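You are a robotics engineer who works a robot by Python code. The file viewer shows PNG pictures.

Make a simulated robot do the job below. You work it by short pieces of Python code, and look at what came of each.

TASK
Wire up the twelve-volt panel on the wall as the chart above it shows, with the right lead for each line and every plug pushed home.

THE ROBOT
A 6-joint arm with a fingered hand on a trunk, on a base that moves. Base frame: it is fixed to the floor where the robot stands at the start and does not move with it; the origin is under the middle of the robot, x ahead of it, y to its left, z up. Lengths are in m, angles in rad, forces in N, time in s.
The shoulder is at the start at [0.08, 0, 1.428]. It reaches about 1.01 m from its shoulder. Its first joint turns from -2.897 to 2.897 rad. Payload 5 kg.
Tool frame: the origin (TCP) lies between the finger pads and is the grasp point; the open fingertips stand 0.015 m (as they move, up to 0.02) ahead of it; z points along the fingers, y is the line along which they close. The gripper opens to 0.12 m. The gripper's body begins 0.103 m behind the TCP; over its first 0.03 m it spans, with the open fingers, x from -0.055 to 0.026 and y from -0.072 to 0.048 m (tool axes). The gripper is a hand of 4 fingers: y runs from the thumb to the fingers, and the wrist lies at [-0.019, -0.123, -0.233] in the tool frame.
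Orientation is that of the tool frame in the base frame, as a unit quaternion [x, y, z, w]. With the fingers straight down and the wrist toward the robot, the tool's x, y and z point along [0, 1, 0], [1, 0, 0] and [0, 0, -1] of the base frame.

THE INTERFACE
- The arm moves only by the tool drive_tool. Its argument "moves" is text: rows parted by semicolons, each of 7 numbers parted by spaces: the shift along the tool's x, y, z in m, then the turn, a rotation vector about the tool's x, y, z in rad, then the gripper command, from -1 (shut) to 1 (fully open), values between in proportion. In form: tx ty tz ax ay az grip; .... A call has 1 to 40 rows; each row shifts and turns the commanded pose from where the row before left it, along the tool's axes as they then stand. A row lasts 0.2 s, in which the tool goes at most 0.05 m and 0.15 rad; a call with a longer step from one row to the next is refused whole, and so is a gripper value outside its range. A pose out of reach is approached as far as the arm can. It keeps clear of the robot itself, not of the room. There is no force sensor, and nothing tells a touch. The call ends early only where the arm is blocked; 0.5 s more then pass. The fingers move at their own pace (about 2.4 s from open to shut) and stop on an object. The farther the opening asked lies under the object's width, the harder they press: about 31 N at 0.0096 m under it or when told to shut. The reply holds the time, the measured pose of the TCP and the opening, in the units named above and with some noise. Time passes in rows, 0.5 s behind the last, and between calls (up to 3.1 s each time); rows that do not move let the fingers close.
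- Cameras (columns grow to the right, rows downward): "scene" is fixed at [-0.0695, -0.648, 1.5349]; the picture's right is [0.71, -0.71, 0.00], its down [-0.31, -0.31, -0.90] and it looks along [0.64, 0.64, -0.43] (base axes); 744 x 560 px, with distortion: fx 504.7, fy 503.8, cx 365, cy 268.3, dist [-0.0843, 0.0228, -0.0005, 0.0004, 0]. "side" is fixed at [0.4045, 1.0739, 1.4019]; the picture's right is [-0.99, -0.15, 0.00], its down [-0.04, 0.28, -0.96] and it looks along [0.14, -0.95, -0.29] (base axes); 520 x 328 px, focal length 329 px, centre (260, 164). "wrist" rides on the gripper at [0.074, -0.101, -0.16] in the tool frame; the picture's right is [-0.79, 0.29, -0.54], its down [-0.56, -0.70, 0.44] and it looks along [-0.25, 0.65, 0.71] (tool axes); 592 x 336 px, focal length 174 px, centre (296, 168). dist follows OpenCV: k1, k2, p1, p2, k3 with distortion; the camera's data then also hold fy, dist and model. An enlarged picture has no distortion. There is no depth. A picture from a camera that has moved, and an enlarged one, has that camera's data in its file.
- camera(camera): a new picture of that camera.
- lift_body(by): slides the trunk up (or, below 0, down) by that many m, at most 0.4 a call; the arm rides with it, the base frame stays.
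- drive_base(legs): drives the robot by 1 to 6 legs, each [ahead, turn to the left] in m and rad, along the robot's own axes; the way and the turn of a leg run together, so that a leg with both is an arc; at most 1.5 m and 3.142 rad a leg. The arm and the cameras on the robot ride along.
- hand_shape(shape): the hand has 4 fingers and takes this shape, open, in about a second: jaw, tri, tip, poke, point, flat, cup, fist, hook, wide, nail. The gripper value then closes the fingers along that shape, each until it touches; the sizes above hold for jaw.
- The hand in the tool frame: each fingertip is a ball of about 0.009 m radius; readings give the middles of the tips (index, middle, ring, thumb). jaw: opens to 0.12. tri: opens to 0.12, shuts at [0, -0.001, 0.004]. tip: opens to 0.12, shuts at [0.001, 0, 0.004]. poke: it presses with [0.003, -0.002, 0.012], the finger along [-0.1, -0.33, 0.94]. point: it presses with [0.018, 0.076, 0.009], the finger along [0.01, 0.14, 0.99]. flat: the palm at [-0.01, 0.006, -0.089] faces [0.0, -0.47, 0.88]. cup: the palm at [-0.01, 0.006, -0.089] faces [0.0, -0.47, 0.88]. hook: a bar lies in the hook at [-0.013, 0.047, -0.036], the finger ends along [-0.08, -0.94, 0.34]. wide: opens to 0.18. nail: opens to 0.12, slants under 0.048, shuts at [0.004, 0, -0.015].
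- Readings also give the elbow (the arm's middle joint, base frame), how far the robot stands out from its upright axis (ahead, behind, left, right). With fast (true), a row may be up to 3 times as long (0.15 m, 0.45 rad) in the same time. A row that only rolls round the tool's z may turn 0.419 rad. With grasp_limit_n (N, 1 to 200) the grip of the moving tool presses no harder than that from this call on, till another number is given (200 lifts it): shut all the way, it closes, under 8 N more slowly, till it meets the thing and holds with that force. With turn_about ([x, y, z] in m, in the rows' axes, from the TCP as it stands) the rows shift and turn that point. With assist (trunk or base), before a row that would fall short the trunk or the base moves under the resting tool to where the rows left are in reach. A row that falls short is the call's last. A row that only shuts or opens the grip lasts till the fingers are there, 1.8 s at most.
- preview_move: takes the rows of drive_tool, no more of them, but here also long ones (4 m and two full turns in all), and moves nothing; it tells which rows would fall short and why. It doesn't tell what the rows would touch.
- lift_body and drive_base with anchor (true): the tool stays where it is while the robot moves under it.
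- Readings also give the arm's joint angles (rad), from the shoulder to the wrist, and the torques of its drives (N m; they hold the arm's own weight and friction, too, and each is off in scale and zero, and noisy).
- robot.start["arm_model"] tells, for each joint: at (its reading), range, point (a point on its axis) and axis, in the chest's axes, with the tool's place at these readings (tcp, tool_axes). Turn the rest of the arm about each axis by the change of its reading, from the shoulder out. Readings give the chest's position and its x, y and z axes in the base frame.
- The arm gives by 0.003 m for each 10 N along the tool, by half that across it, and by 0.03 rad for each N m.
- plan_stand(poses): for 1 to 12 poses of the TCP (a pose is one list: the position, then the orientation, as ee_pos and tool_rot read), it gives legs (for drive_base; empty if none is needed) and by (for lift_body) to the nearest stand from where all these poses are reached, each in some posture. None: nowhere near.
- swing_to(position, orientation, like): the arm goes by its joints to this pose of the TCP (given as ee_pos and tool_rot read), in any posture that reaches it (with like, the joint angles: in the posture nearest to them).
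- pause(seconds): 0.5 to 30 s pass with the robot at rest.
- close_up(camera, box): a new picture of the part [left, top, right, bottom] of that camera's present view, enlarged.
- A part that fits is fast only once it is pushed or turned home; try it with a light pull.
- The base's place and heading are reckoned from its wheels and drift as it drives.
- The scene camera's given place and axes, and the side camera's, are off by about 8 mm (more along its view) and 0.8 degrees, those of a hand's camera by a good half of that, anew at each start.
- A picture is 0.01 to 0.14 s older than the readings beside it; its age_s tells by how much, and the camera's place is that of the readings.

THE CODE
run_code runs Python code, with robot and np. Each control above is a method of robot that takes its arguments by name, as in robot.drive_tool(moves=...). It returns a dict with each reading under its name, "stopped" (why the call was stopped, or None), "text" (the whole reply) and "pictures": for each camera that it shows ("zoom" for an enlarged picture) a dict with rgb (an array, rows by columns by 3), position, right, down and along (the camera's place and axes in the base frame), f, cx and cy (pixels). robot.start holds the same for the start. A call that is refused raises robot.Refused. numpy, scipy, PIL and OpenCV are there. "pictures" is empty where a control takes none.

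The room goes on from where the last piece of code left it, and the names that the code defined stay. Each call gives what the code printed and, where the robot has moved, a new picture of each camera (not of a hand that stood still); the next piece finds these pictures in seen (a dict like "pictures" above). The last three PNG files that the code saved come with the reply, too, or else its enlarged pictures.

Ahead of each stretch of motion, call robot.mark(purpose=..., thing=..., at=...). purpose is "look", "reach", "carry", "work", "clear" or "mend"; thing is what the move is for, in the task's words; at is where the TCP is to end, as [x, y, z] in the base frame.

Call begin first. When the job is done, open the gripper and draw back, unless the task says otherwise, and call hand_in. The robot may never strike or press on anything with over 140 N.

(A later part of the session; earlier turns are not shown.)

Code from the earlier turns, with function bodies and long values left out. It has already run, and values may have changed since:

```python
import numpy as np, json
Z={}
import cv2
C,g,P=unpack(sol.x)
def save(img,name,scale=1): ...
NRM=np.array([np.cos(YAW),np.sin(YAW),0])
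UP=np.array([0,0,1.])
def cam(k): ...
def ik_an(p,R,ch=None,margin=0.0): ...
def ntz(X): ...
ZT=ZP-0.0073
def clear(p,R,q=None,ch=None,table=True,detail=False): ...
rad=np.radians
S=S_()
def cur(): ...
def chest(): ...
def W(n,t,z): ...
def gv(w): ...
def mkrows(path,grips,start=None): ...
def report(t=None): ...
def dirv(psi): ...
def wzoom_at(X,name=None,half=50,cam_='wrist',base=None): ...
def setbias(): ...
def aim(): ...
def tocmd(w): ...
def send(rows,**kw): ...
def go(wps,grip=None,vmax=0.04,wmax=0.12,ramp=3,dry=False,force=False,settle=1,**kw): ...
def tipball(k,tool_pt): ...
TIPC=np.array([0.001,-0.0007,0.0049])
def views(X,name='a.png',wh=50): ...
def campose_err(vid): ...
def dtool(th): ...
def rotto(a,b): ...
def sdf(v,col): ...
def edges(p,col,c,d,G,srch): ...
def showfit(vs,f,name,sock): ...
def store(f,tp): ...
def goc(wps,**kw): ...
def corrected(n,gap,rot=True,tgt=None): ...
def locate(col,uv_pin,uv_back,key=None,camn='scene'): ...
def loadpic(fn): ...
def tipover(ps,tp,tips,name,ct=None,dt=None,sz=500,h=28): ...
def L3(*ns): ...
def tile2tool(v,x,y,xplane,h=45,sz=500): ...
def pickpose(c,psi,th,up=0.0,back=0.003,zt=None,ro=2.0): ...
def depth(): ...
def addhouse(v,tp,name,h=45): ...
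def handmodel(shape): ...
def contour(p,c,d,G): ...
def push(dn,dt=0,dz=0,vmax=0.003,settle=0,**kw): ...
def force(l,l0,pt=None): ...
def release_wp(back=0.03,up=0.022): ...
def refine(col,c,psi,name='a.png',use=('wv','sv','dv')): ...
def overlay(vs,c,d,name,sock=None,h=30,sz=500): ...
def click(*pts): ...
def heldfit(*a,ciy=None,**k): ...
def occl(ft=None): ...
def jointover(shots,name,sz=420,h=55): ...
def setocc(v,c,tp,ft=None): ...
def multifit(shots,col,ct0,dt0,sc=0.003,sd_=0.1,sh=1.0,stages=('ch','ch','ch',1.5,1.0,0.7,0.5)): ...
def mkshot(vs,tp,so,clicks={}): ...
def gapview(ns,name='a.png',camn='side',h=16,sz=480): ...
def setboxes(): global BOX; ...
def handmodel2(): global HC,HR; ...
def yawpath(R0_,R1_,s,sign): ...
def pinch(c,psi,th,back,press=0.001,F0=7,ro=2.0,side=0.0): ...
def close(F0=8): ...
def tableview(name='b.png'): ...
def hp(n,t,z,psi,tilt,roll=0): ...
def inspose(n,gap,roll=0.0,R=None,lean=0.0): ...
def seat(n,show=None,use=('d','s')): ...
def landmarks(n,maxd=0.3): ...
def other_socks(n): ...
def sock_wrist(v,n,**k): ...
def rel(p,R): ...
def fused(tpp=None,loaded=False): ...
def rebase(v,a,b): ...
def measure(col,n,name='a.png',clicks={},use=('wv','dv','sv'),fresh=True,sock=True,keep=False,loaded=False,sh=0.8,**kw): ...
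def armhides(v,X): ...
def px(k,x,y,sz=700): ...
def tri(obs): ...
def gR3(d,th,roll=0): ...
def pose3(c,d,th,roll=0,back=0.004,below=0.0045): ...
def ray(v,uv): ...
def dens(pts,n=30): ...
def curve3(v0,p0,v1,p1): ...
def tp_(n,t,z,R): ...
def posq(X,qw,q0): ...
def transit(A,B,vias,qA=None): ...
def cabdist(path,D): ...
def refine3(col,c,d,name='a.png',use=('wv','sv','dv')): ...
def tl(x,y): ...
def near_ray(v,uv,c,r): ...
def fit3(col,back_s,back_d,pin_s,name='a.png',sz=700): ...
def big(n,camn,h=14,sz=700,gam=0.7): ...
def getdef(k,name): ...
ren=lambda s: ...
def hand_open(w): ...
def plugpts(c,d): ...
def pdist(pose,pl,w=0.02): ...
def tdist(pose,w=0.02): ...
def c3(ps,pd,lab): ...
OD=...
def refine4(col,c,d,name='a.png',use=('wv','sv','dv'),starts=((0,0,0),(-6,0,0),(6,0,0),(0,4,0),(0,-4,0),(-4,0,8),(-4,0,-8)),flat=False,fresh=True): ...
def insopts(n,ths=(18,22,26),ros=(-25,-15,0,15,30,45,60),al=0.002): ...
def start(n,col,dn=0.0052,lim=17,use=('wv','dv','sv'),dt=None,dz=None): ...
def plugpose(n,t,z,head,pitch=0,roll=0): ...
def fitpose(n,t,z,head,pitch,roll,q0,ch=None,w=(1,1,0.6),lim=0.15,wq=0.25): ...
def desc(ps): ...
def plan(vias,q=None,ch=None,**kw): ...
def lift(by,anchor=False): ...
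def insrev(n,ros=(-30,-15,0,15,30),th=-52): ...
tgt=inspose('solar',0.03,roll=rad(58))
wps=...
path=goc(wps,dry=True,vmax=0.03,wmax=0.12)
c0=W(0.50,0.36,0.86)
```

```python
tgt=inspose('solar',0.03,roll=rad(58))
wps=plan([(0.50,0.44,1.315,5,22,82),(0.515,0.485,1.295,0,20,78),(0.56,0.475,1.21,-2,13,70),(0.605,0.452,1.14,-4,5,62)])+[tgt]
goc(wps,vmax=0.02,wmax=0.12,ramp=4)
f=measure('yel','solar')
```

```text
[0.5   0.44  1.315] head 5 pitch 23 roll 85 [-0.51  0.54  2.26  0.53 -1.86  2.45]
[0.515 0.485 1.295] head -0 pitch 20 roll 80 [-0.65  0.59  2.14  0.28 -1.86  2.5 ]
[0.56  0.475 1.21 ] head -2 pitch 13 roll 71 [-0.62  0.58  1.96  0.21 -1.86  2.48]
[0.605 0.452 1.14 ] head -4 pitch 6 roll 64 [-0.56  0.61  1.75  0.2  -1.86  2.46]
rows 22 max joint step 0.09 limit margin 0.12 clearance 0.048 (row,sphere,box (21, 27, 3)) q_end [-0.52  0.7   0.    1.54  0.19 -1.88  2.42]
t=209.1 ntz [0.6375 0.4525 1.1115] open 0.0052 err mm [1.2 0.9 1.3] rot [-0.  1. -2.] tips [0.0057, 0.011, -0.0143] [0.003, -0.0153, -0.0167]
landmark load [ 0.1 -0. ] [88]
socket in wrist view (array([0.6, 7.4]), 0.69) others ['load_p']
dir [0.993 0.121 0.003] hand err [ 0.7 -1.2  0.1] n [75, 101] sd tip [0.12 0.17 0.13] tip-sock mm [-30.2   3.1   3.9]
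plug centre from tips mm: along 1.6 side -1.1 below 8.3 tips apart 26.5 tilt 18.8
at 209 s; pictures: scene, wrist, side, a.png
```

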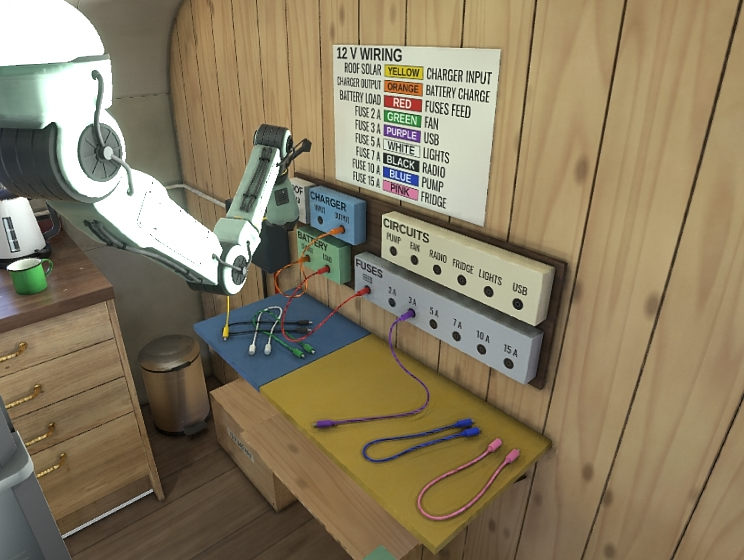

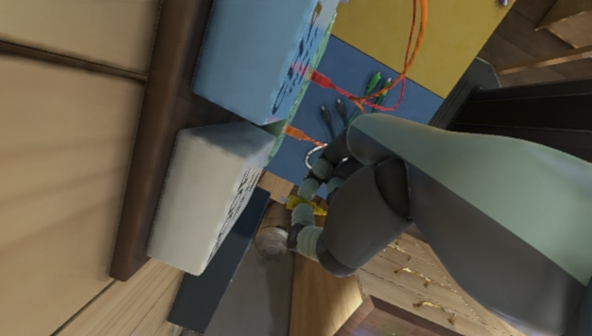

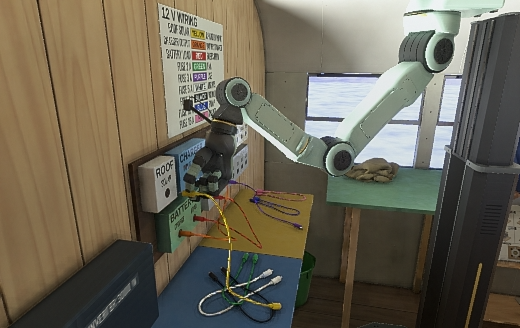

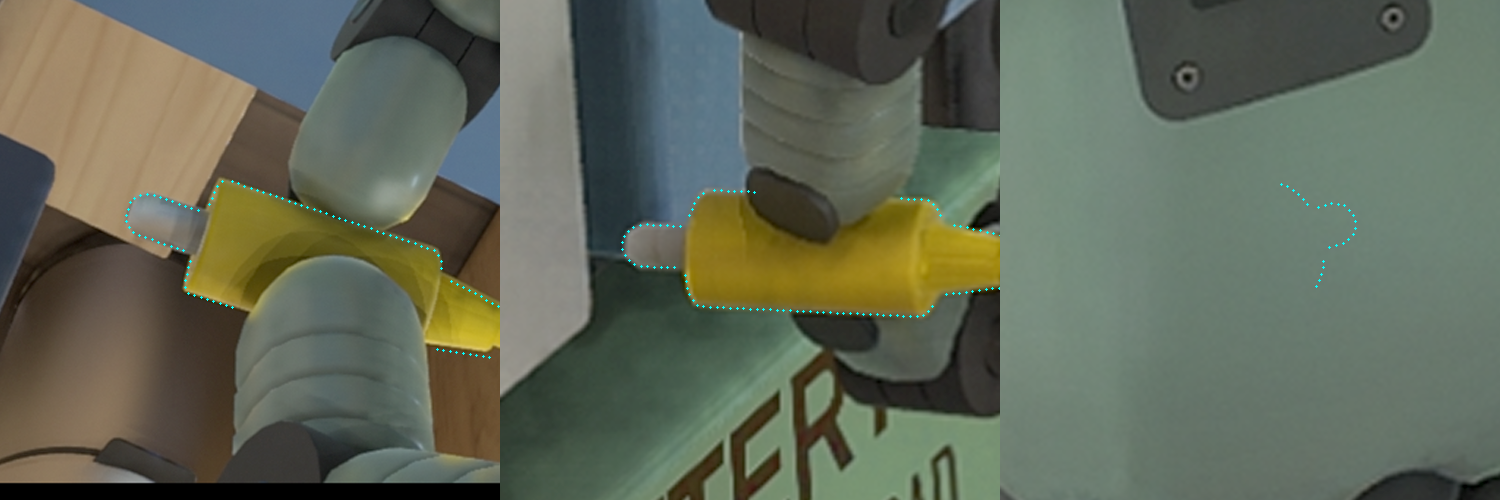

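```python
S.th=rad(18)
tg=corrected('solar',0.003);print(clear(tg[0]+0.0127*NRM,tg[1],detail=True))
robot.mark(purpose='work',thing='yellow lead, first plug into the roof solar socket',at=[float(x) for x in tg[0]+0.013*NRM])
goc([tg],vmax=0.01,wmax=0.06,ramp=2)
f=measure('yel','solar',use=('wv','dv'),keep=False)
```

```text
(np.float64(0.00834345563537382), (np.int64(22), np.int64(3)))
rows 4 max joint step 0.03 limit margin 0.13 clearance 0.021 (row,sphere,box (3, 22, 3)) q_end [-0.52  0.74  0.    1.46  0.15 -1.83  2.52]
t=210.2 ntz [0.664  0.4515 1.108 ] open 0.0052 err mm [-0.1 -0.2  1.7] rot [-2. -2. -8.] tips [0.0057, 0.011, -0.0143] [0.003, -0.0153, -0.0167]
landmark load [ 0.6 -0.1] [72]
socket in wrist view None others ['load_p']
dir [1.    0.005 0.005] hand err [ 0.9 -1.   0.1] n [87, 94] sd tip [0.26 0.47 0.24] tip-sock mm [-3.2 -0.1  0.7]
plug centre from tips mm: along 1.3 side -1.3 below 8.1 tips apart 26.5 tilt 19.2
at 210 s; pictures: scene, wrist, side, a.png
```

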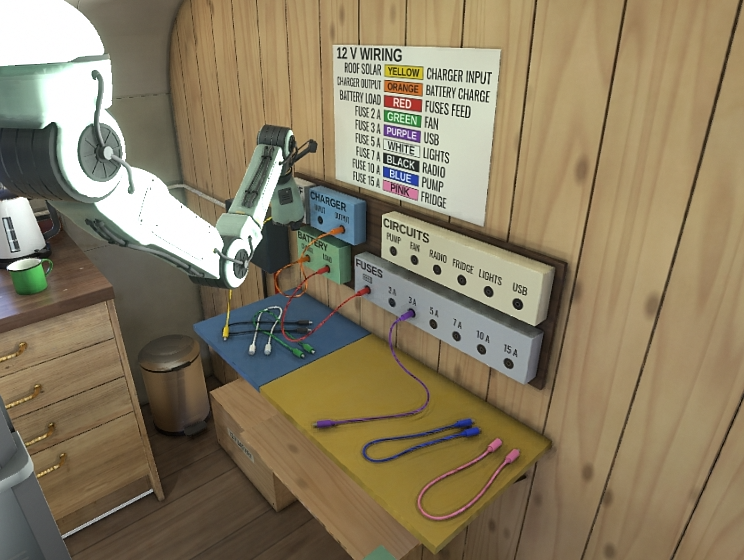

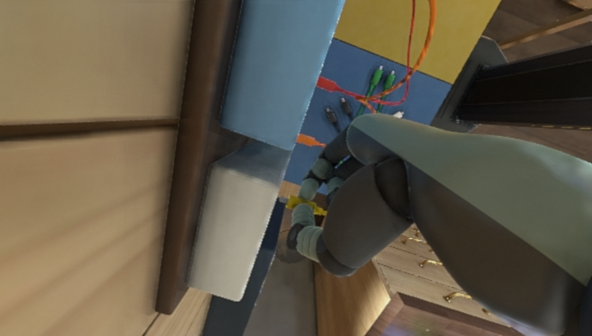

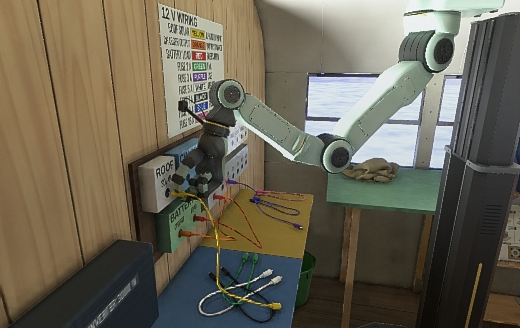

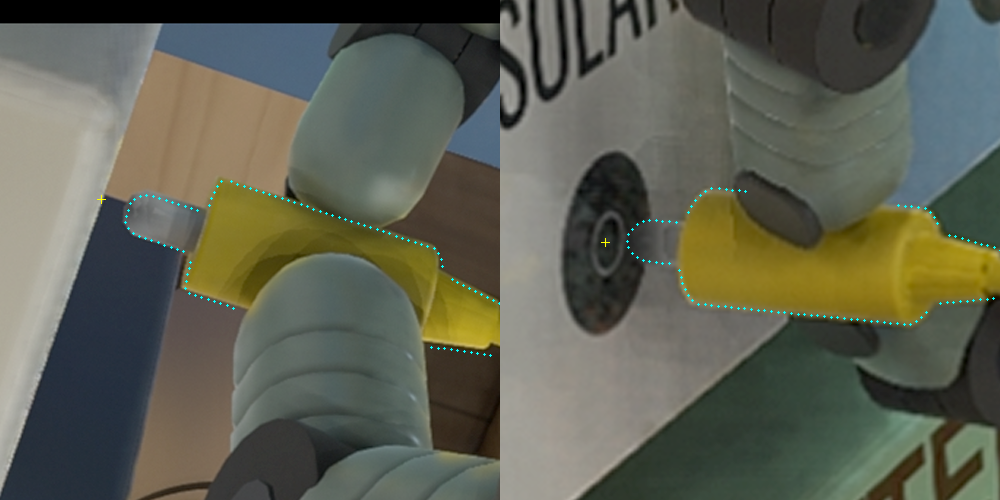

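```python
f=start('solar','yel',use=('wv','dv'),lim=18)
```

```text
rows 3 max joint step 0.01 limit margin 0.19 clearance 0.013 (row,sphere,box (2, 22, 3)) q_end [-0.51  0.75  0.    1.43  0.15 -1.81  2.51]
t=211.2 ntz [0.6726 0.4528 1.1078] open 0.0052 err mm [0.2 0.9 2.2] rot [-0. -3. -6.] tips [0.0057, 0.0111, -0.0141] [0.0023, -0.0152, -0.0163]
force [ 3.2 -0.3  0.6]
others []
dir [ 1.    -0.031 -0.004] hand err [ 0.3 -0.1  0.4] n [60, 71] sd tip [0.36 0.66 0.33] tip-sock mm [3.1 1.8 0.9]
plug centre from tips mm: along 0.3 side -1.3 below 7.9 tips apart 26.6 tilt 17.8
at 212 s; pictures: scene, wrist, side, a.png
```

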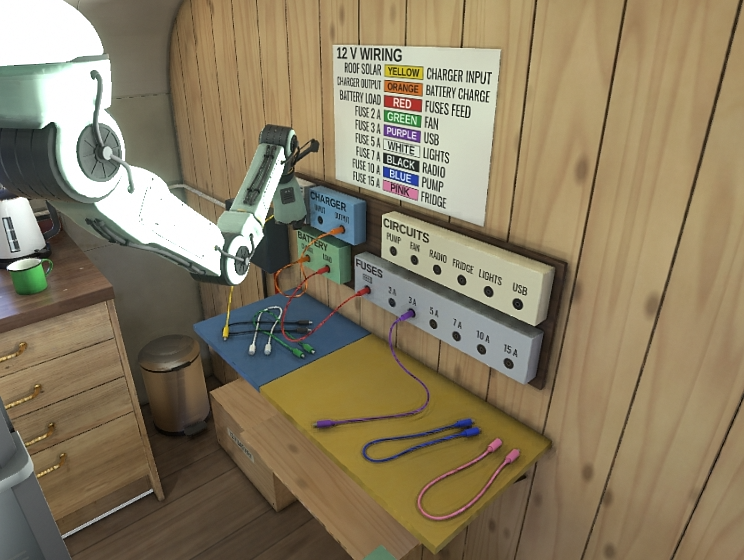

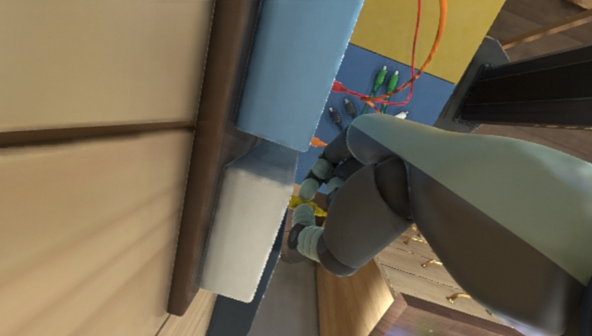

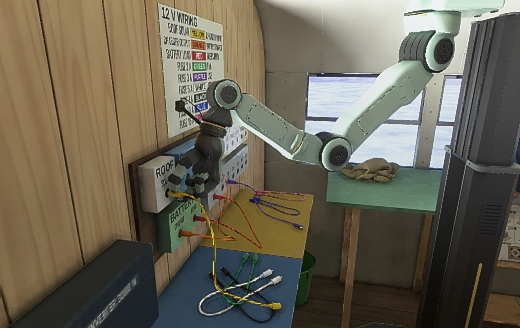

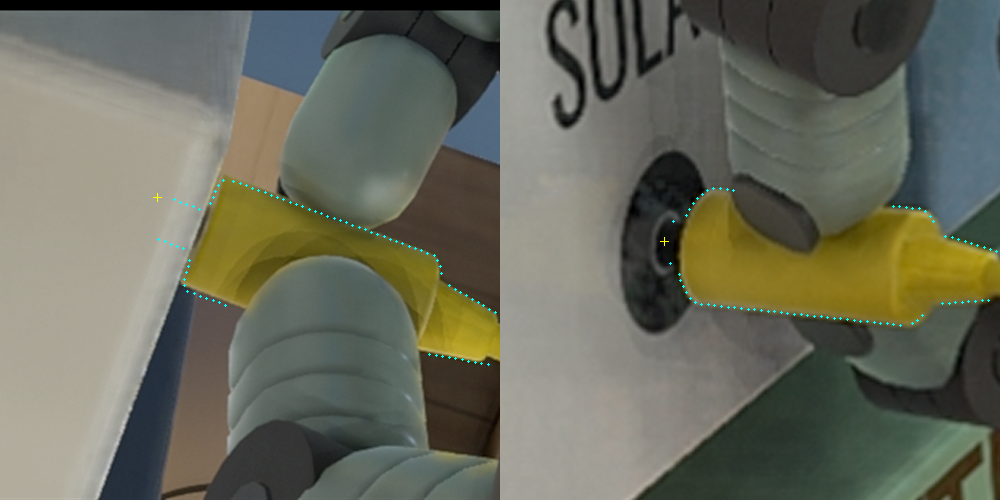

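```python
push(0.012,dt=-0.0005,vmax=0.003,grasp_limit_n=20)
print(force(S.log[-1],S.L0))
gapview(['solar','cout'],name='b.png')
f=measure('yel','solar',use=('wv','dv'),loaded=True,sock=False)
```

```text
rows 5 max joint step 0.01 limit margin 0.20 clearance 0.001 (row,sphere,box (4, 22, 3)) q_end [-0.5   0.78  0.    1.38  0.16 -1.79  2.49]
t=213.1 ntz [0.6818 0.4514 1.1077] open 0.004 err mm [-2.6  0.   2.1] rot [-1. -5. -3.] tips [0.0048, 0.0097, -0.0138] [0.0007, -0.0149, -0.0161]
(array([ 5.6, -2.3, -2. ]), array([-0.13, -0.91,  0.67, -0.06,  0.03, -0.03]))
others []
dir [1.    0.013 0.   ] hand err [-0.3 -0.1 -0. ] n [32, 73] sd tip [0.38 0.71 0.36] tip-sock mm [7.8 1.4 0.7]
plug centre from tips mm: along -2.5 side -1.0 below 7.2 tips apart 25.0 tilt 19.7
at 214 s; pictures: scene, wrist, side, b.png, a.png
```

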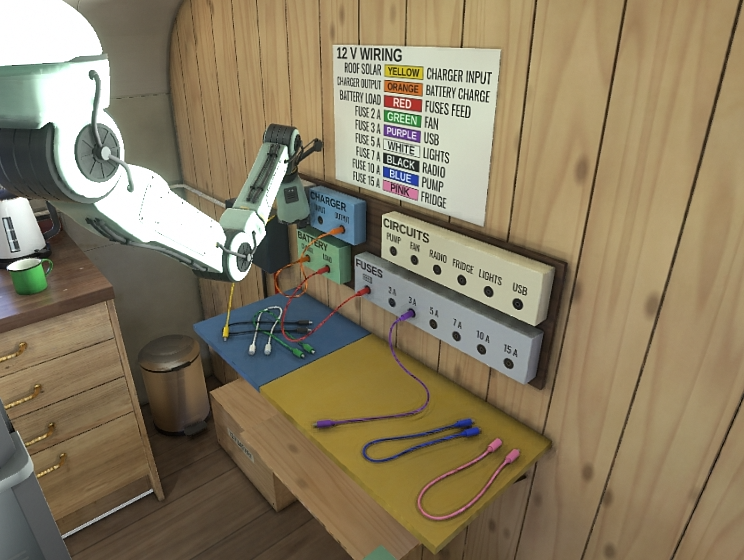

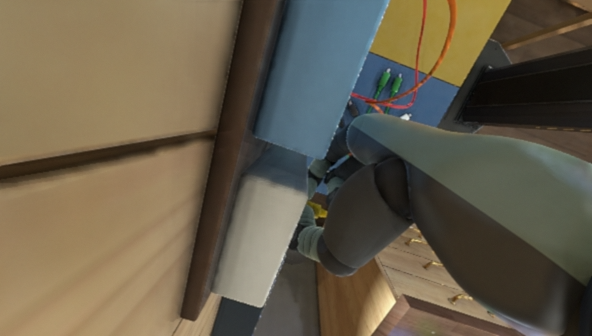

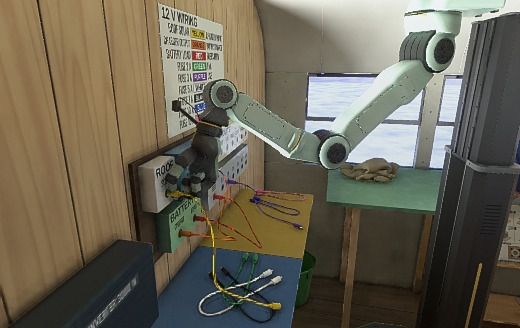

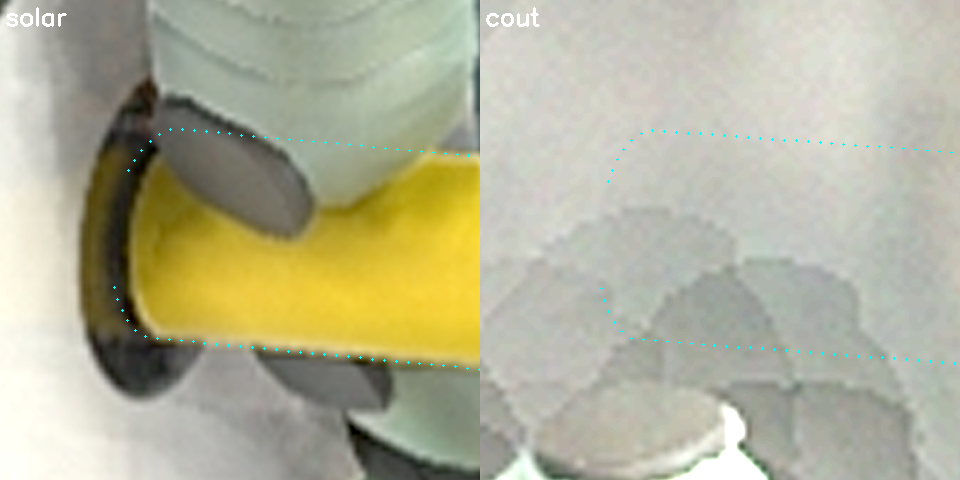

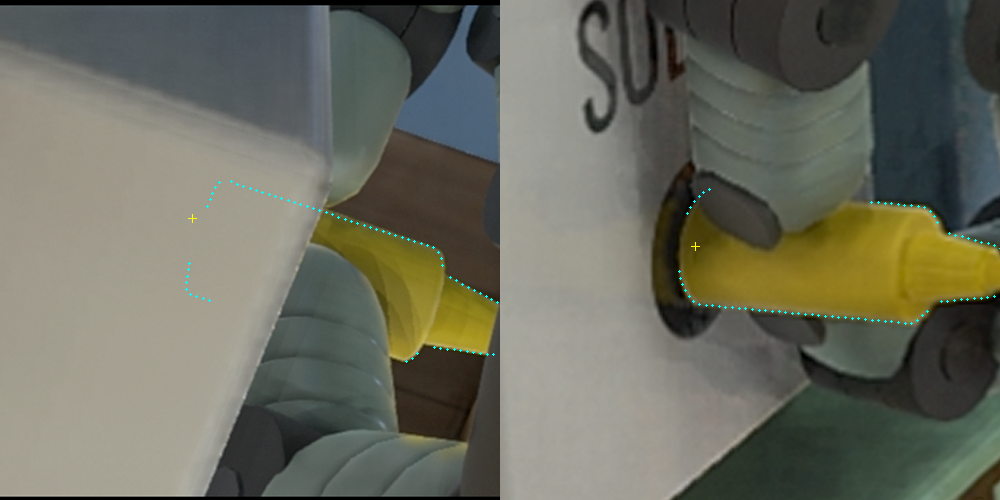

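```python
def uvec(R):
    u=-R@(np.cross([0,1,0],S.dt)*-np.sign(S.th));return u/np.linalg.norm(u)
def regrip(back,deeper,w=0.019,lim=18):
    p,R=S.cmd;g_=gv(w)
    send([f'0 0 0 0 0 0 {g_:.4f}'])
    goc([(p-back*NRM-deeper*uvec(R),R)],vmax=0.006,ramp=1,settle=0,force=True)
    S.L0=S.log[-1]
    for i in range(2):
        send(['0 0 0 0 0 0 -1'],grasp_limit_n=lim)
        if S.r['opening']<0.0125: break
    report();print('force',force(S.log[-1],S.L0)[0])
regrip(0.0105,0.0028)
push(0.008,vmax=0.003)
print(force(S.log[-1],S.L0))
gapview(['solar'],name='b.png')
```

```text
rows 2 max joint step 0.02 limit margin 0.20 clearance 0.006 (row,sphere,box (0, 22, 3)) q_end [-0.51  0.75  0.    1.42  0.15 -1.8   2.51]
t=216.2 ntz [0.6744 0.4533 1.1066] open 0.0202 err mm [ 0.5 -0.4  2.4] rot [-0. -2. -8.] tips [0.0047, 0.0199, -0.0137] [0.003, -0.0208, -0.016]
t=217.7 ntz [0.6752 0.4542 1.1079] open 0.0058 tips [0.0054, 0.0108, -0.0143] [0.0031, -0.0158, -0.0175]
force [-1.1 -0.8 -3.2]
rows 3 max joint step 0.01 limit margin 0.21 clearance 0.003 (row,sphere,box (2, 22, 3)) q_end [-0.51  0.77  0.    1.39  0.15 -1.79  2.5 ]
t=218.9 ntz [0.6783 0.455  1.1076] open 0.0047 err mm [-3.6  1.2  3.4] rot [-2. -1. -6.] tips [0.0093, 0.0106, -0.0138] [0.0007, -0.0143, -0.0175]
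(array([ 9.6,  0.2, -0.5]), array([ 0.67,  0.39, -0.43,  0.04,  0.  , -0.08]))
at 219 s; pictures: scene, wrist, side, b.png
```

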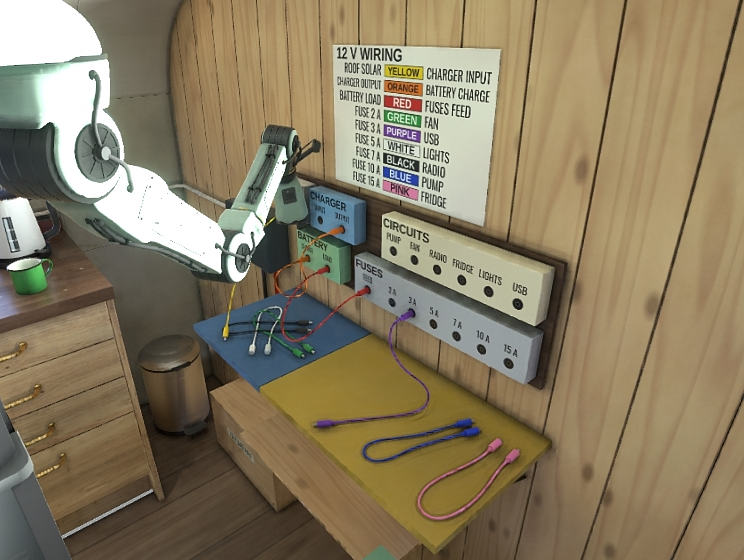

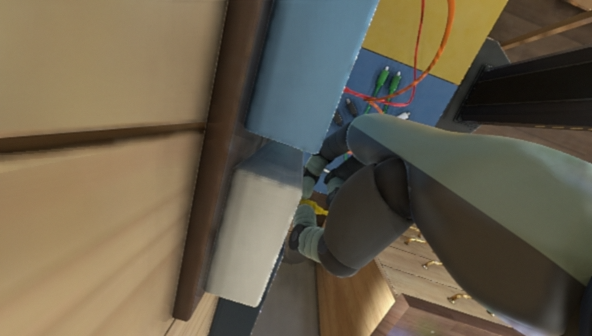

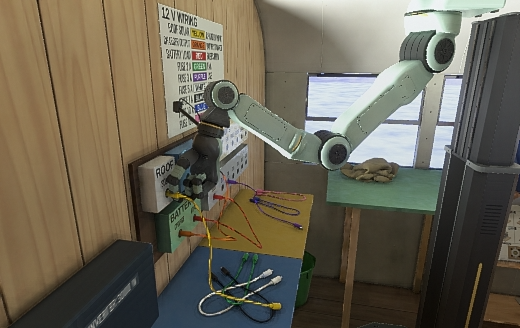

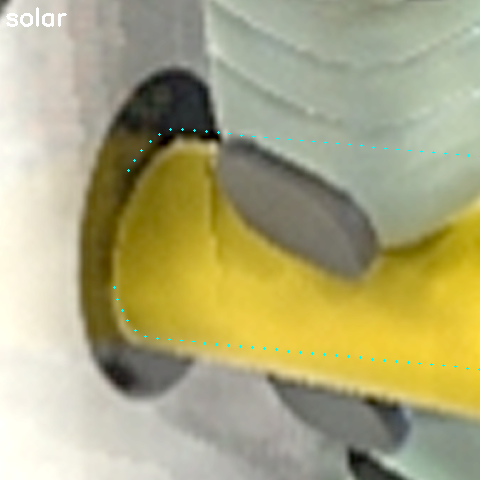

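```python
push(0.0018,dz=0.0026,dt=-0.0004,vmax=0.002)
print(force(S.log[-1],S.L0))
gapview(['solar'],name='b.png')
```

```text
rows 2 max joint step 0.03 limit margin 0.22 clearance 0.001 (row,sphere,box (1, 22, 3)) q_end [-0.5   0.78  0.    1.37  0.15 -1.78  2.49]
t=219.7 ntz [0.679  0.4538 1.1068] open 0.0046 err mm [-4.7  0.5  0. ] rot [-2.  5. -3.] tips [0.0087, 0.0108, -0.0144] [0.0007, -0.0143, -0.0175]
(array([12.1,  0.4,  1.8]), array([-0.02, -0.26,  0.19,  0.02,  0.  ,  0.02]))
at 220 s; pictures: scene, wrist, side, b.png
```

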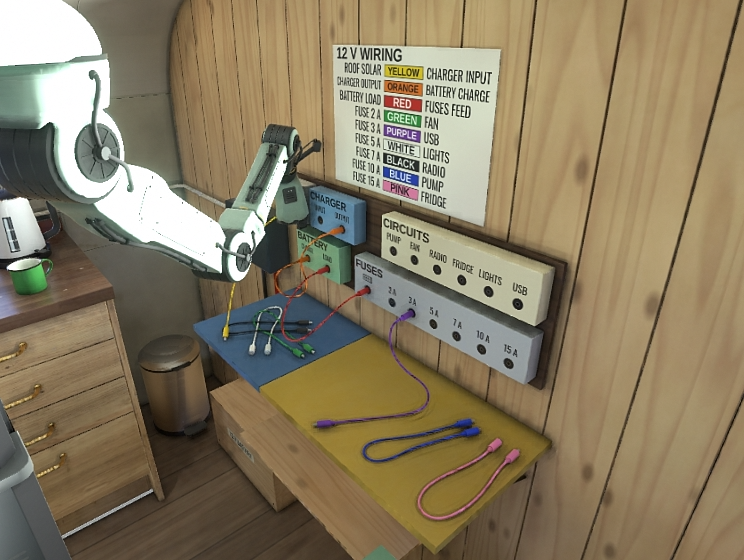

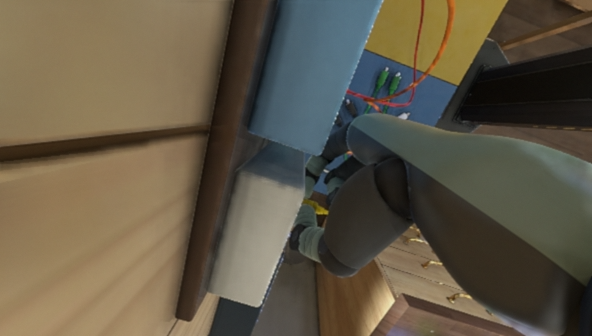

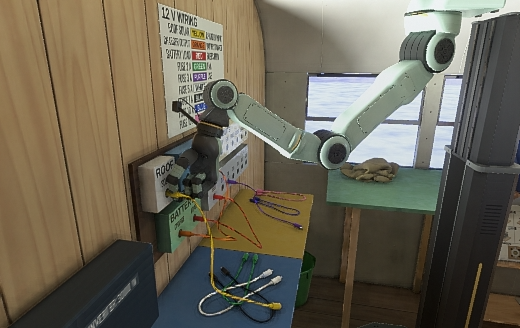

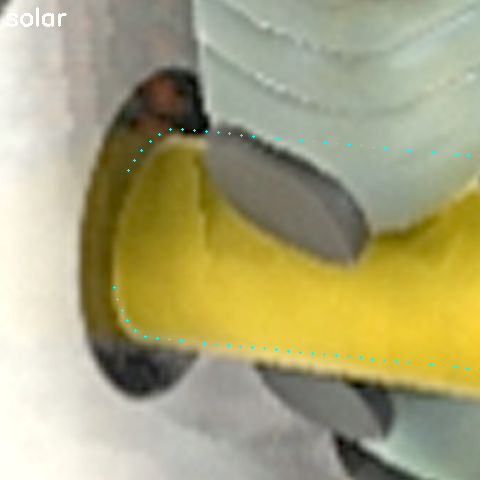

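```python
push(0.0003,dz=0.0013,vmax=0.002)
print(force(S.log[-1],S.L0)[0]);gapview(['solar'],name='a.png')
robot.mark(purpose='work',thing='yellow lead, light pull on the plug in the roof solar socket',at=[float(x) for x in S.cmd[0]-0.011*NRM])
push(-0.012,dz=-0.002,vmax=0.004)
print(force(S.log[-1],S.L0)[0]);gapview(['solar'],name='b.png')
c0=W(0.47,0.42,0.86)
wzoom_at(c0,'dv',half=70,cam_='side');wzoom_at(c0,'sv',half=62,cam_='scene')
save(np.hstack([cv2.resize(Z['sv']['rgb'],(700,700)),cv2.resize(Z['dv']['rgb'],(700,700))]),'c.png')
```

```text
rows 1 max joint step 0.02 limit margin 0.22 clearance 0.001 (row,sphere,box (0, 22, 3)) q_end [-0.5   0.78  0.    1.37  0.15 -1.79  2.49]
t=220.2 ntz [0.679  0.4539 1.1072] open 0.005 err mm [-5.1  0.6 -0.9] rot [-4.  3. -8.] tips [0.0087, 0.0108, -0.0144] [0.0018, -0.0152, -0.0168]
[11.9  1.   3.4]
rows 4 max joint step 0.01 limit margin 0.20 clearance 0.004 (row,sphere,box (0, 22, 3)) q_end [-0.51  0.76  0.    1.42  0.15 -1.8   2.51]
t=221.5 ntz [0.6747 0.4542 1.1081] open 0.0044 err mm [2.7 0.8 2. ] rot [ 0. -5. -8.] tips [0.0045, 0.0103, -0.0141] [0.0059, -0.0161, -0.0156]
[-3.2 -1.2 -2.2]
at 221 s; pictures: scene, wrist, side, a.png, b.png, c.png
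```

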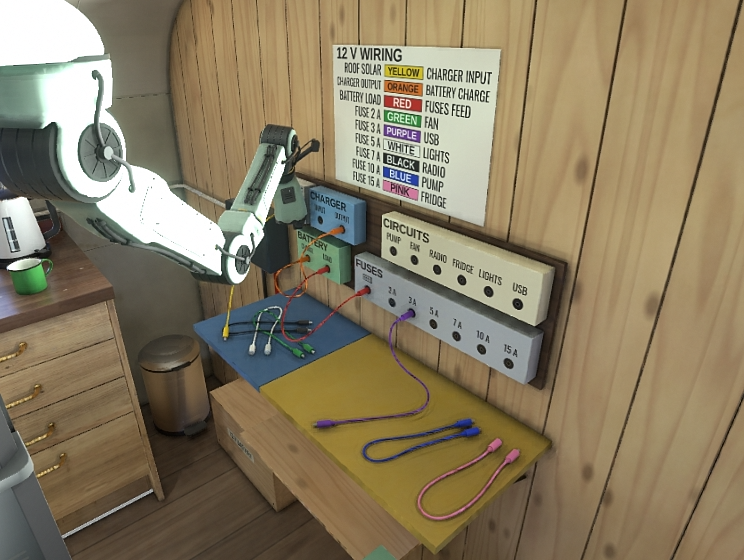

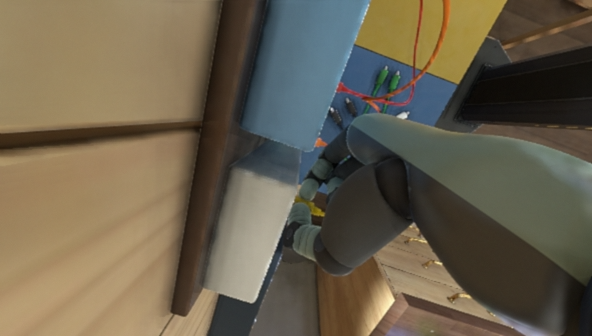

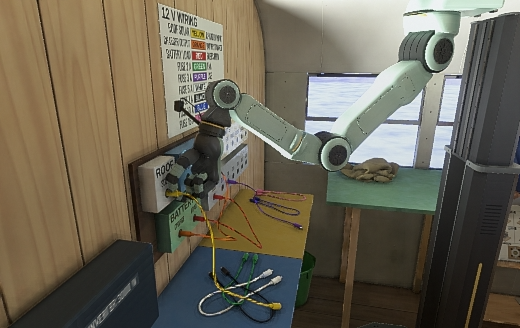

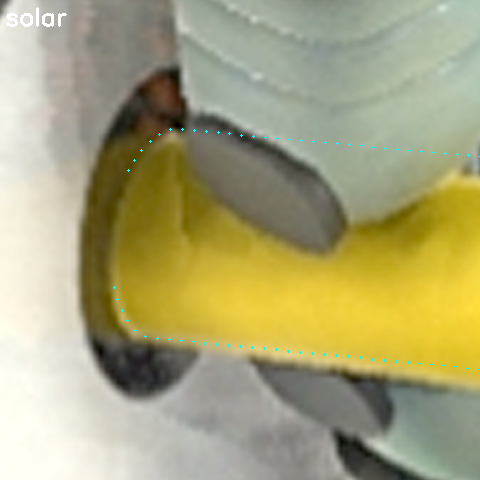

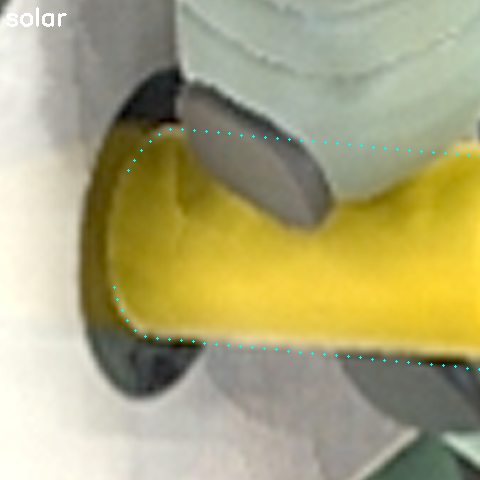

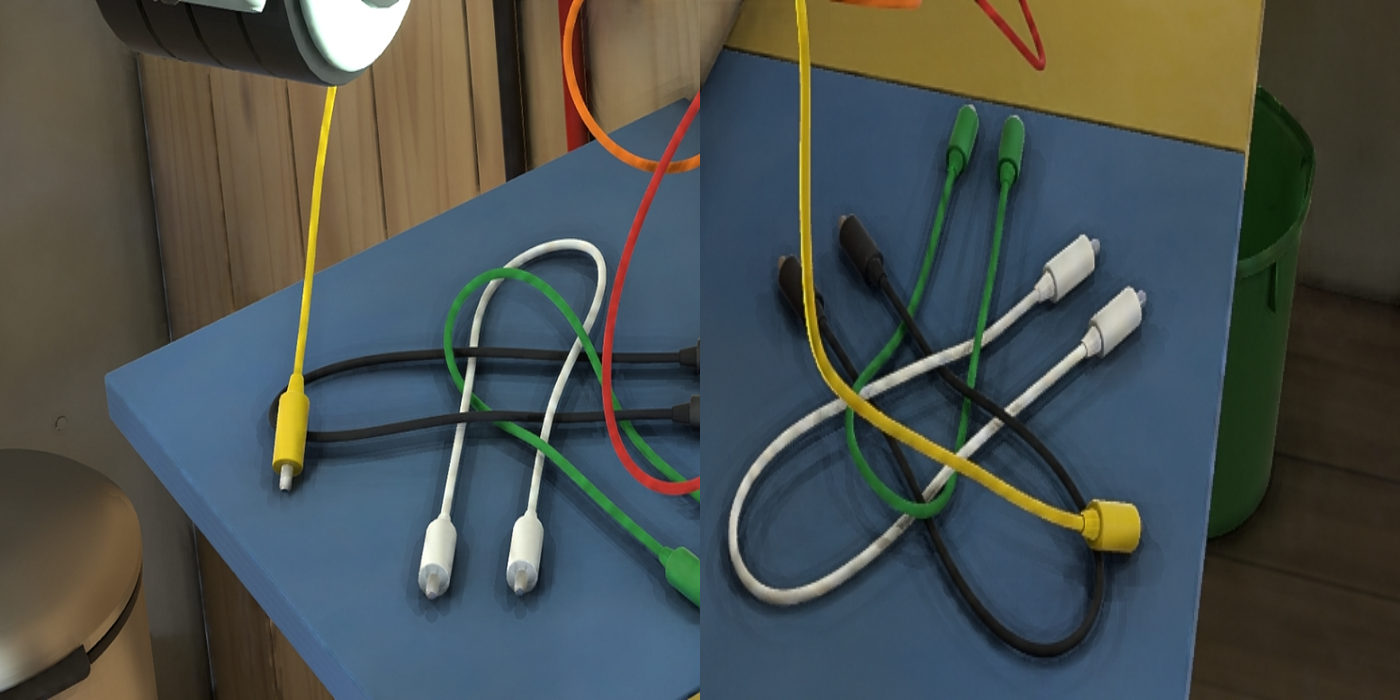

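```python
yc,yd=fit3('yel',(294,398),(1098,522),(286,483))
def pickopts(c,d,ths=(25,36,45,-52),ros=(-30,-15,0,15,30),below=0.007):
    for th in ths:
        s=''
        for ro in ros:
            p,R=pose3(c,d,rad(th),rad(ro),below=below);sol=[q for q in ik_an(p,R,chest(),0.03) if q[5]<0]
            s+=f' | {ro}: '+(' '.join(str(q[[3,4,5,6]].round(2))+f' {clear(p,R,q,chest())*1000:.0f}' for q in sol) or '-')
        print(th,s)
pickopts(yc,yd)
vs=[cam('sv'),cam('dv')]
YC=c3([(333,90),(320,160),(310,240),(302,320),(297,370)],[(801,0),(805,150),(808,280),(820,360),(860,410),(930,450),(1000,490),(1080,520)],'yel')
```

```text
[0.4379 0.4274 0.8327] heading -132.6 pitch -30.3 [105, 71]
25  | -30: - | -15: [ 0.69  0.82 -1.67 -2.09] 10 | 0: [ 1.06  0.65 -1.64 -1.82] 17 | 15: [ 1.24  0.42 -1.59 -1.61] 11 | 30: [ 1.31  0.17 -1.55 -1.4 ] 4
36  | -30: - | -15: - | 0: [ 0.77  0.61 -1.67 -1.77] 17 | 15: [ 1.01  0.42 -1.65 -1.53] 11 | 30: [ 1.12  0.2  -1.62 -1.32] 4
45  | -30: - | -15: - | 0: - | 15: [ 0.75  0.42 -1.66 -1.49] 10 | 30: [ 0.9   0.23 -1.65 -1.26] 4
-52  | -30: [ 1.04 -0.28 -1.79  1.11] 3 | -15: [ 0.94 -0.46 -1.82  1.33] 10 | 0: [ 0.68 -0.59 -1.83  1.6 ] 17 | 15: - | 30: -
yel [([0.513, 0.509, 0.915], np.float64(0.3)), ([0.496, 0.494, 0.897], np.float64(0.1)), ([0.479, 0.476, 0.877], np.float64(0.0)), ([0.462, 0.456, 0.858], np.float64(0.3)), ([0.451, 0.444, 0.846], np.float64(0.4))]
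at 221 s; pictures: a.png
```

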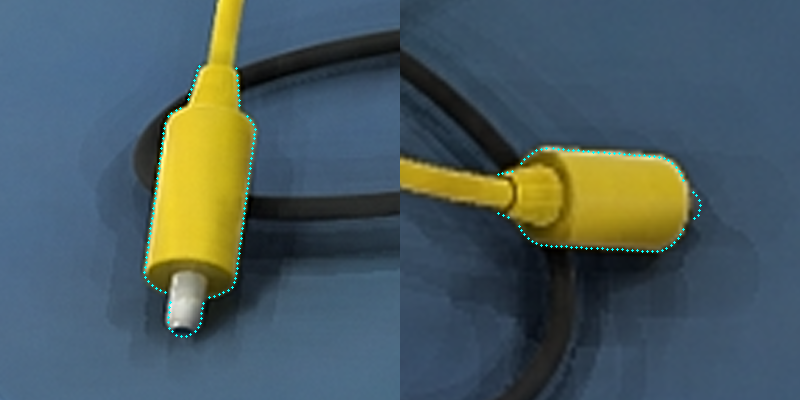

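```python
S.used.add('solar');setboxes()
insopts('cin',ths=(24,27,30,33),ros=(0,15,30,40,45,50,55))
YD=dens([P['solar']-0.04*NRM,W(0.61,0.46,1.09),W(0.575,0.50,1.02),W(0.55,0.525,0.96)]+YC)
pk,Rk=pose3(yc,yd,rad(32),rad(14),back=0.0045,below=0.007)
pre=pose3(yc+0.016*UP+0.008*dirv(rad(-132)),yd,rad(32),rad(14),back=0.0045,below=0.007)
rw=release_wp(back=0.025,up=0.028)
wps=rw+transit(rw[-1],pre,[(0.57,0.41,1.15,0.12),(0.47,0.39,1.10,0.4),(0.42,0.39,1.0,0.72),(0.42,0.41,0.90,0.95)])+[pre]
path=goc(wps,dry=True,vmax=0.04,wmax=0.145);print(cabdist(path,YD),cabdist(path,OD))
```

```text
cin 24  | 0: - | 15: - | 30: - | 40: - | 45: - | 50: 5(24,10) | 55: 1(23,11)
cin 27  | 0: - | 15: - | 30: - | 40: - | 45: 8(24,10) | 50: 7(24,10) | 55: 2(8,11)
cin 30  | 0: - | 15: - | 30: - | 40: 9(27,3) | 45: 9(27,3) | 50: 9(27,3) | 55: 3(8,11)
cin 33  | 0: - | 15: - | 30: 9(27,3) | 40: 9(27,3) | 45: 9(27,3) | 50: 9(27,3) | 55: 5(8,11)
rows 32 max joint step 0.16 limit margin 0.09 clearance 0.017 (row,sphere,box (0, 34, 19)) q_end [-0.67  0.49  0.    1.18  0.44 -1.7  -1.55]
[0.022, 0.041, 0.047, 0.056, 0.065, 0.073, 0.08, 0.085, 0.092, 0.098, 0.102, 0.104, 0.105, 0.105, 0.106, 0.108, 0.111, 0.115, 0.119, 0.118, 0.117, 0.116, 0.117, 0.116, 0.115, 0.102, 0.088, 0.075, 0.063, 0.045, 0.027, 0.016] [0.091, 0.081, 0.08, 0.083, 0.086, 0.087, 0.088, 0.086, 0.085, 0.084, 0.084, 0.084, 0.085, 0.088, 0.091, 0.096, 0.102, 0.104, 0.107, 0.109, 0.109, 0.11, 0.11, 0.106, 0.105, 0.107, 0.107, 0.102, 0.1, 0.097, 0.087, 0.081]
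at 221 s; pictures: none, as the robot has not moved
```

```python
robot.mark(purpose='clear',thing='yellow lead, plug in the roof solar socket',at=[float(x) for x in rw[-1][0]])
send([f'0 0 0 0 0 0 {gv(0.023):.4f}'])
robot.mark(purpose='reach',thing='yellow lead, second plug',at=[float(x) for x in pk])
goc(wps,vmax=0.04,wmax=0.145)
print(seat('solar',use=('d',)));gapview(['solar'],name='b.png')
yc,yd=refine4('yel',yc,yd,starts=((0,0,0),(-4,0,0),(4,0,0)))
```

```text
rows 32 max joint step 0.16 limit margin 0.09 clearance 0.017 (row,sphere,box (0, 34, 19)) q_end [-0.67  0.5   0.    1.18  0.44 -1.7  -1.55]
t=230.0 ntz [0.4365 0.4255 0.8439] open 0.0225 err mm [0.  2.8 2.3] rot [ 5. -1.  0.] tips [0.0046, 0.0211, -0.0147] [0.0025, -0.0225, -0.0161]
(np.float64(0.27), array([ 0.999, -0.032,  0.027]), [98])
at [0.4377 0.4268 0.8332] moved [-0.2 -0.6  0.6] heading -133.8 pitch -33.2 n [49, 96, 0] wrist offs [1.7 0.6]
at 230 s; pictures: scene, wrist, side, b.png, a.png
```

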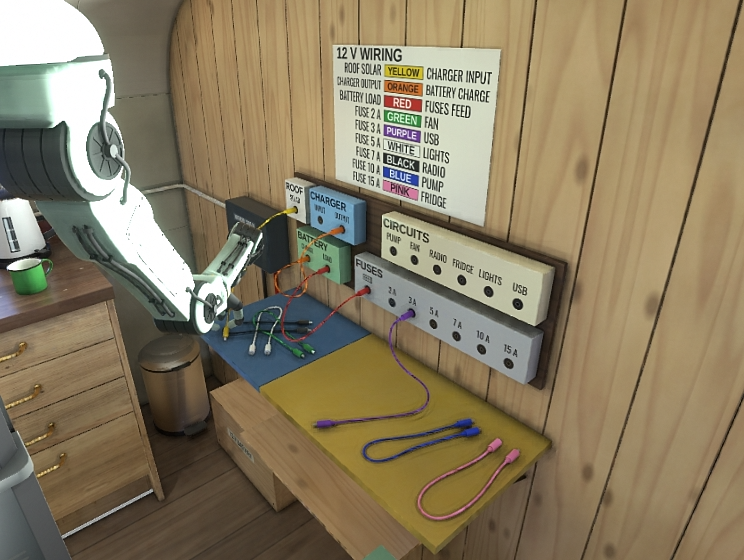

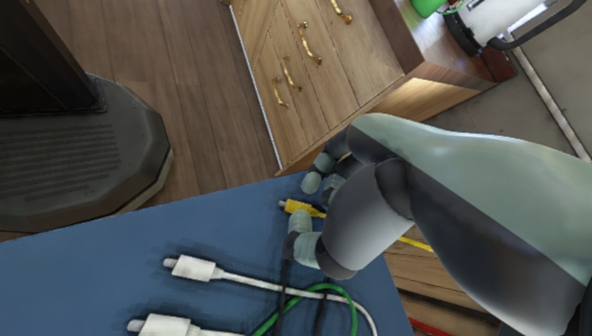

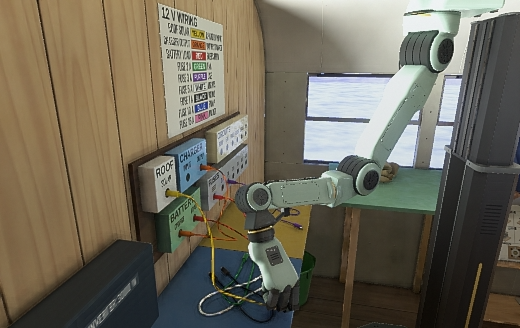

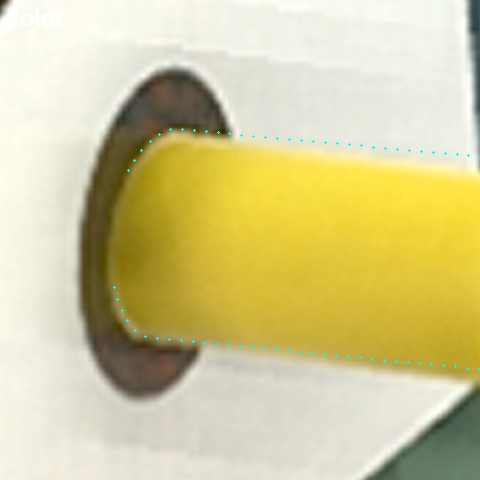

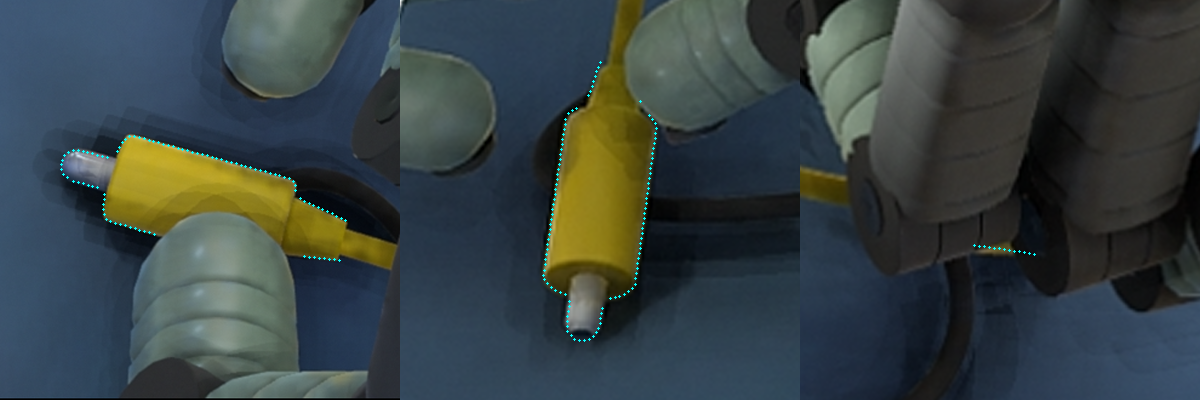

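```python
S.cmd=(S.cmd[0]+W(0.0003,0.0011,0.002),S.cmd[1])
yd=np.cos(rad(31))*dirv(rad(-133))-np.sin(rad(31))*UP
pk,Rk=pose3(yc,yd,rad(33),rad(14),back=0.0055,below=0.0066)
S.L0=S.log[-1]
goc([(pk,Rk)],vmax=0.012,ramp=2,settle=0)
S.th=rad(33);S.dt=dtool(S.th);S.ct=Rk.T@(yc-pk)
print(force(S.log[-1],S.L0))
close(11)
f=measure('yel',None)
```

```text
rows 3 max joint step 0.05 limit margin 0.32 clearance 0.012 (row,sphere,box (2, 27, 6)) q_end [-0.67  0.52  0.    1.09  0.44 -1.64 -1.56]
t=231.0 ntz [0.4427 0.4318 0.826 ] open 0.0225 err mm [ 0.8  2.8 -0.3] rot [-1.  2.  1.] tips [0.0046, 0.0211, -0.0147] [0.0025, -0.0225, -0.0161]
(array([0.9, 0.3, 0.5]), array([-0.47, -0.28,  0.42, -0.07,  0.  ,  0.01]))
t=232.6 ntz [0.4427 0.4319 0.8262] open 0.0063 tips [0.0046, 0.0099, -0.0148] [0.0017, -0.0172, -0.0172]
force [ 0.2 -0.5  0.9] tips over plug axis mm [12.2, 20.1]
others []
dir [-0.641 -0.683 -0.352] hand err [-0.8  0.4  0.1] n [37, 60] sd tip [0.43 1.   0.8 ] tip-sock mm None
plug centre from tips mm: along 6.7 side 1.8 below 10.9 tips apart 27.4 tilt 22.0
at 233 s; pictures: scene, wrist, side, a.png
```

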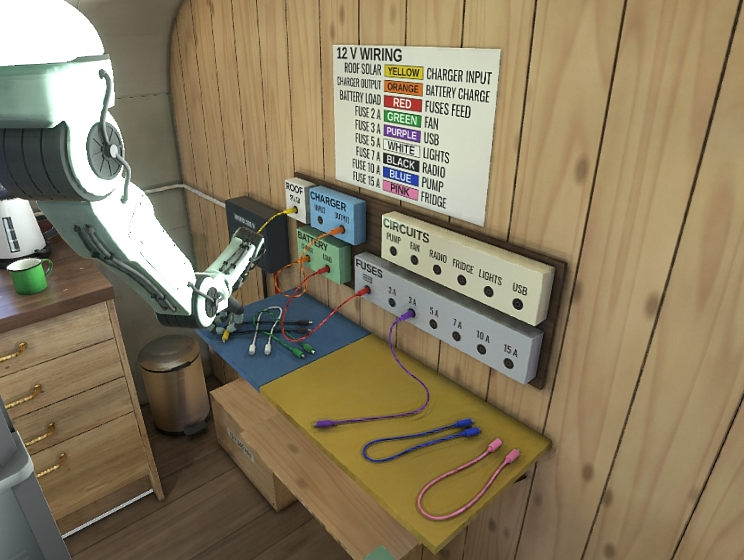

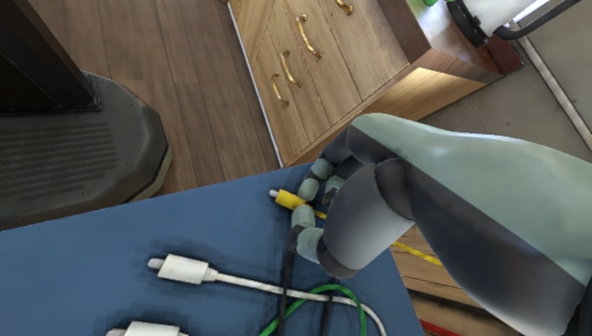

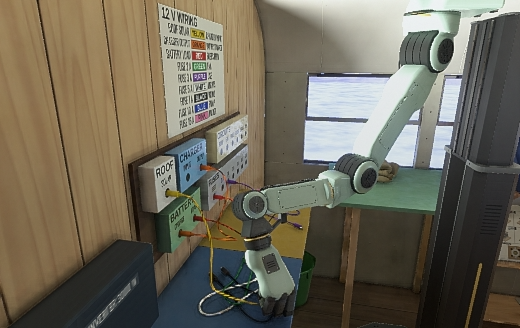

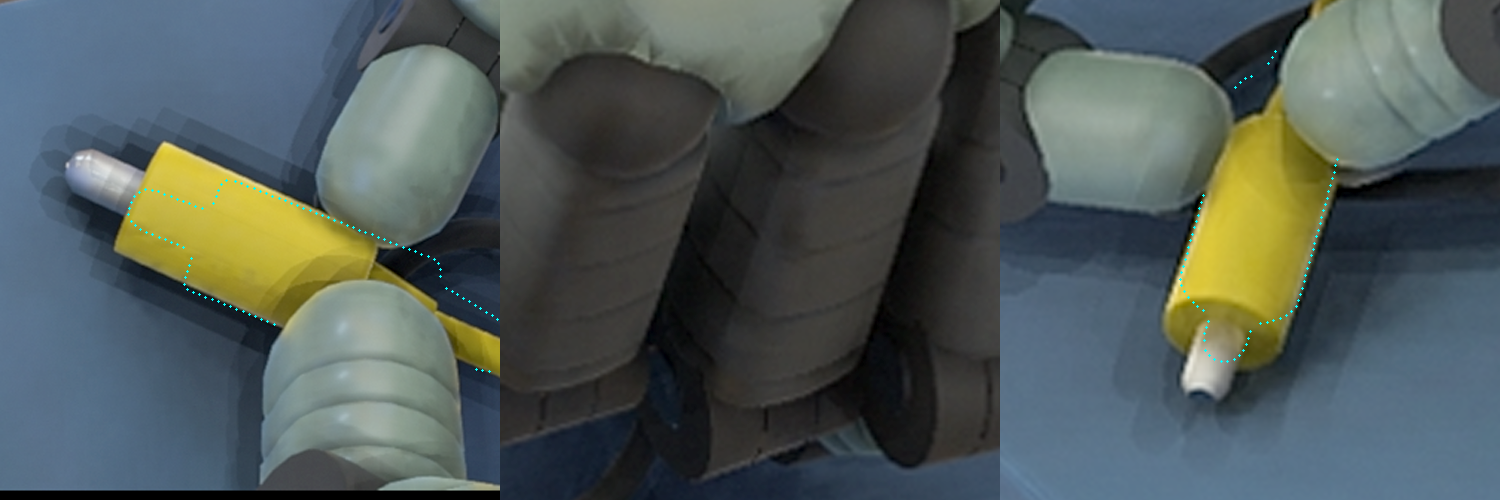

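```python
S.pri=(S.ct+0.008*S.dt,S.dt)
f=measure('yel',None,fresh=False,clicks=click((90,172),(1205,380)));print(ntz(f['c']),np.degrees(np.arctan2(f['d'][1],f['d'][0])),np.degrees(np.arcsin(f['d'][2])),'front edge over table',(f['c'][2]+0.014*f['d'][2]-0.007*np.sqrt(1-f['d'][2]**2)-ZT)*1000)
wzoom_at(W(0.47,0.46,0.86),'dv',half=43,cam_='side');save(cv2.resize(Z['dv']['rgb'],(1040,656)),'b.png')
```

```text
others []
dir [-0.679 -0.653 -0.336] hand err [ 0.  -0.   0.2] n [39, 70] sd tip [0.39 0.9  0.67] tip-sock mm None
plug centre from tips mm: along 14.8 side 1.2 below 8.9 tips apart 27.4 tilt 20.5
[0.4337 0.42   0.8299] -139.9064035582644 -19.6124188254661 front edge over table -0.9241473344065998
at 233 s; pictures: a.png, b.png
```

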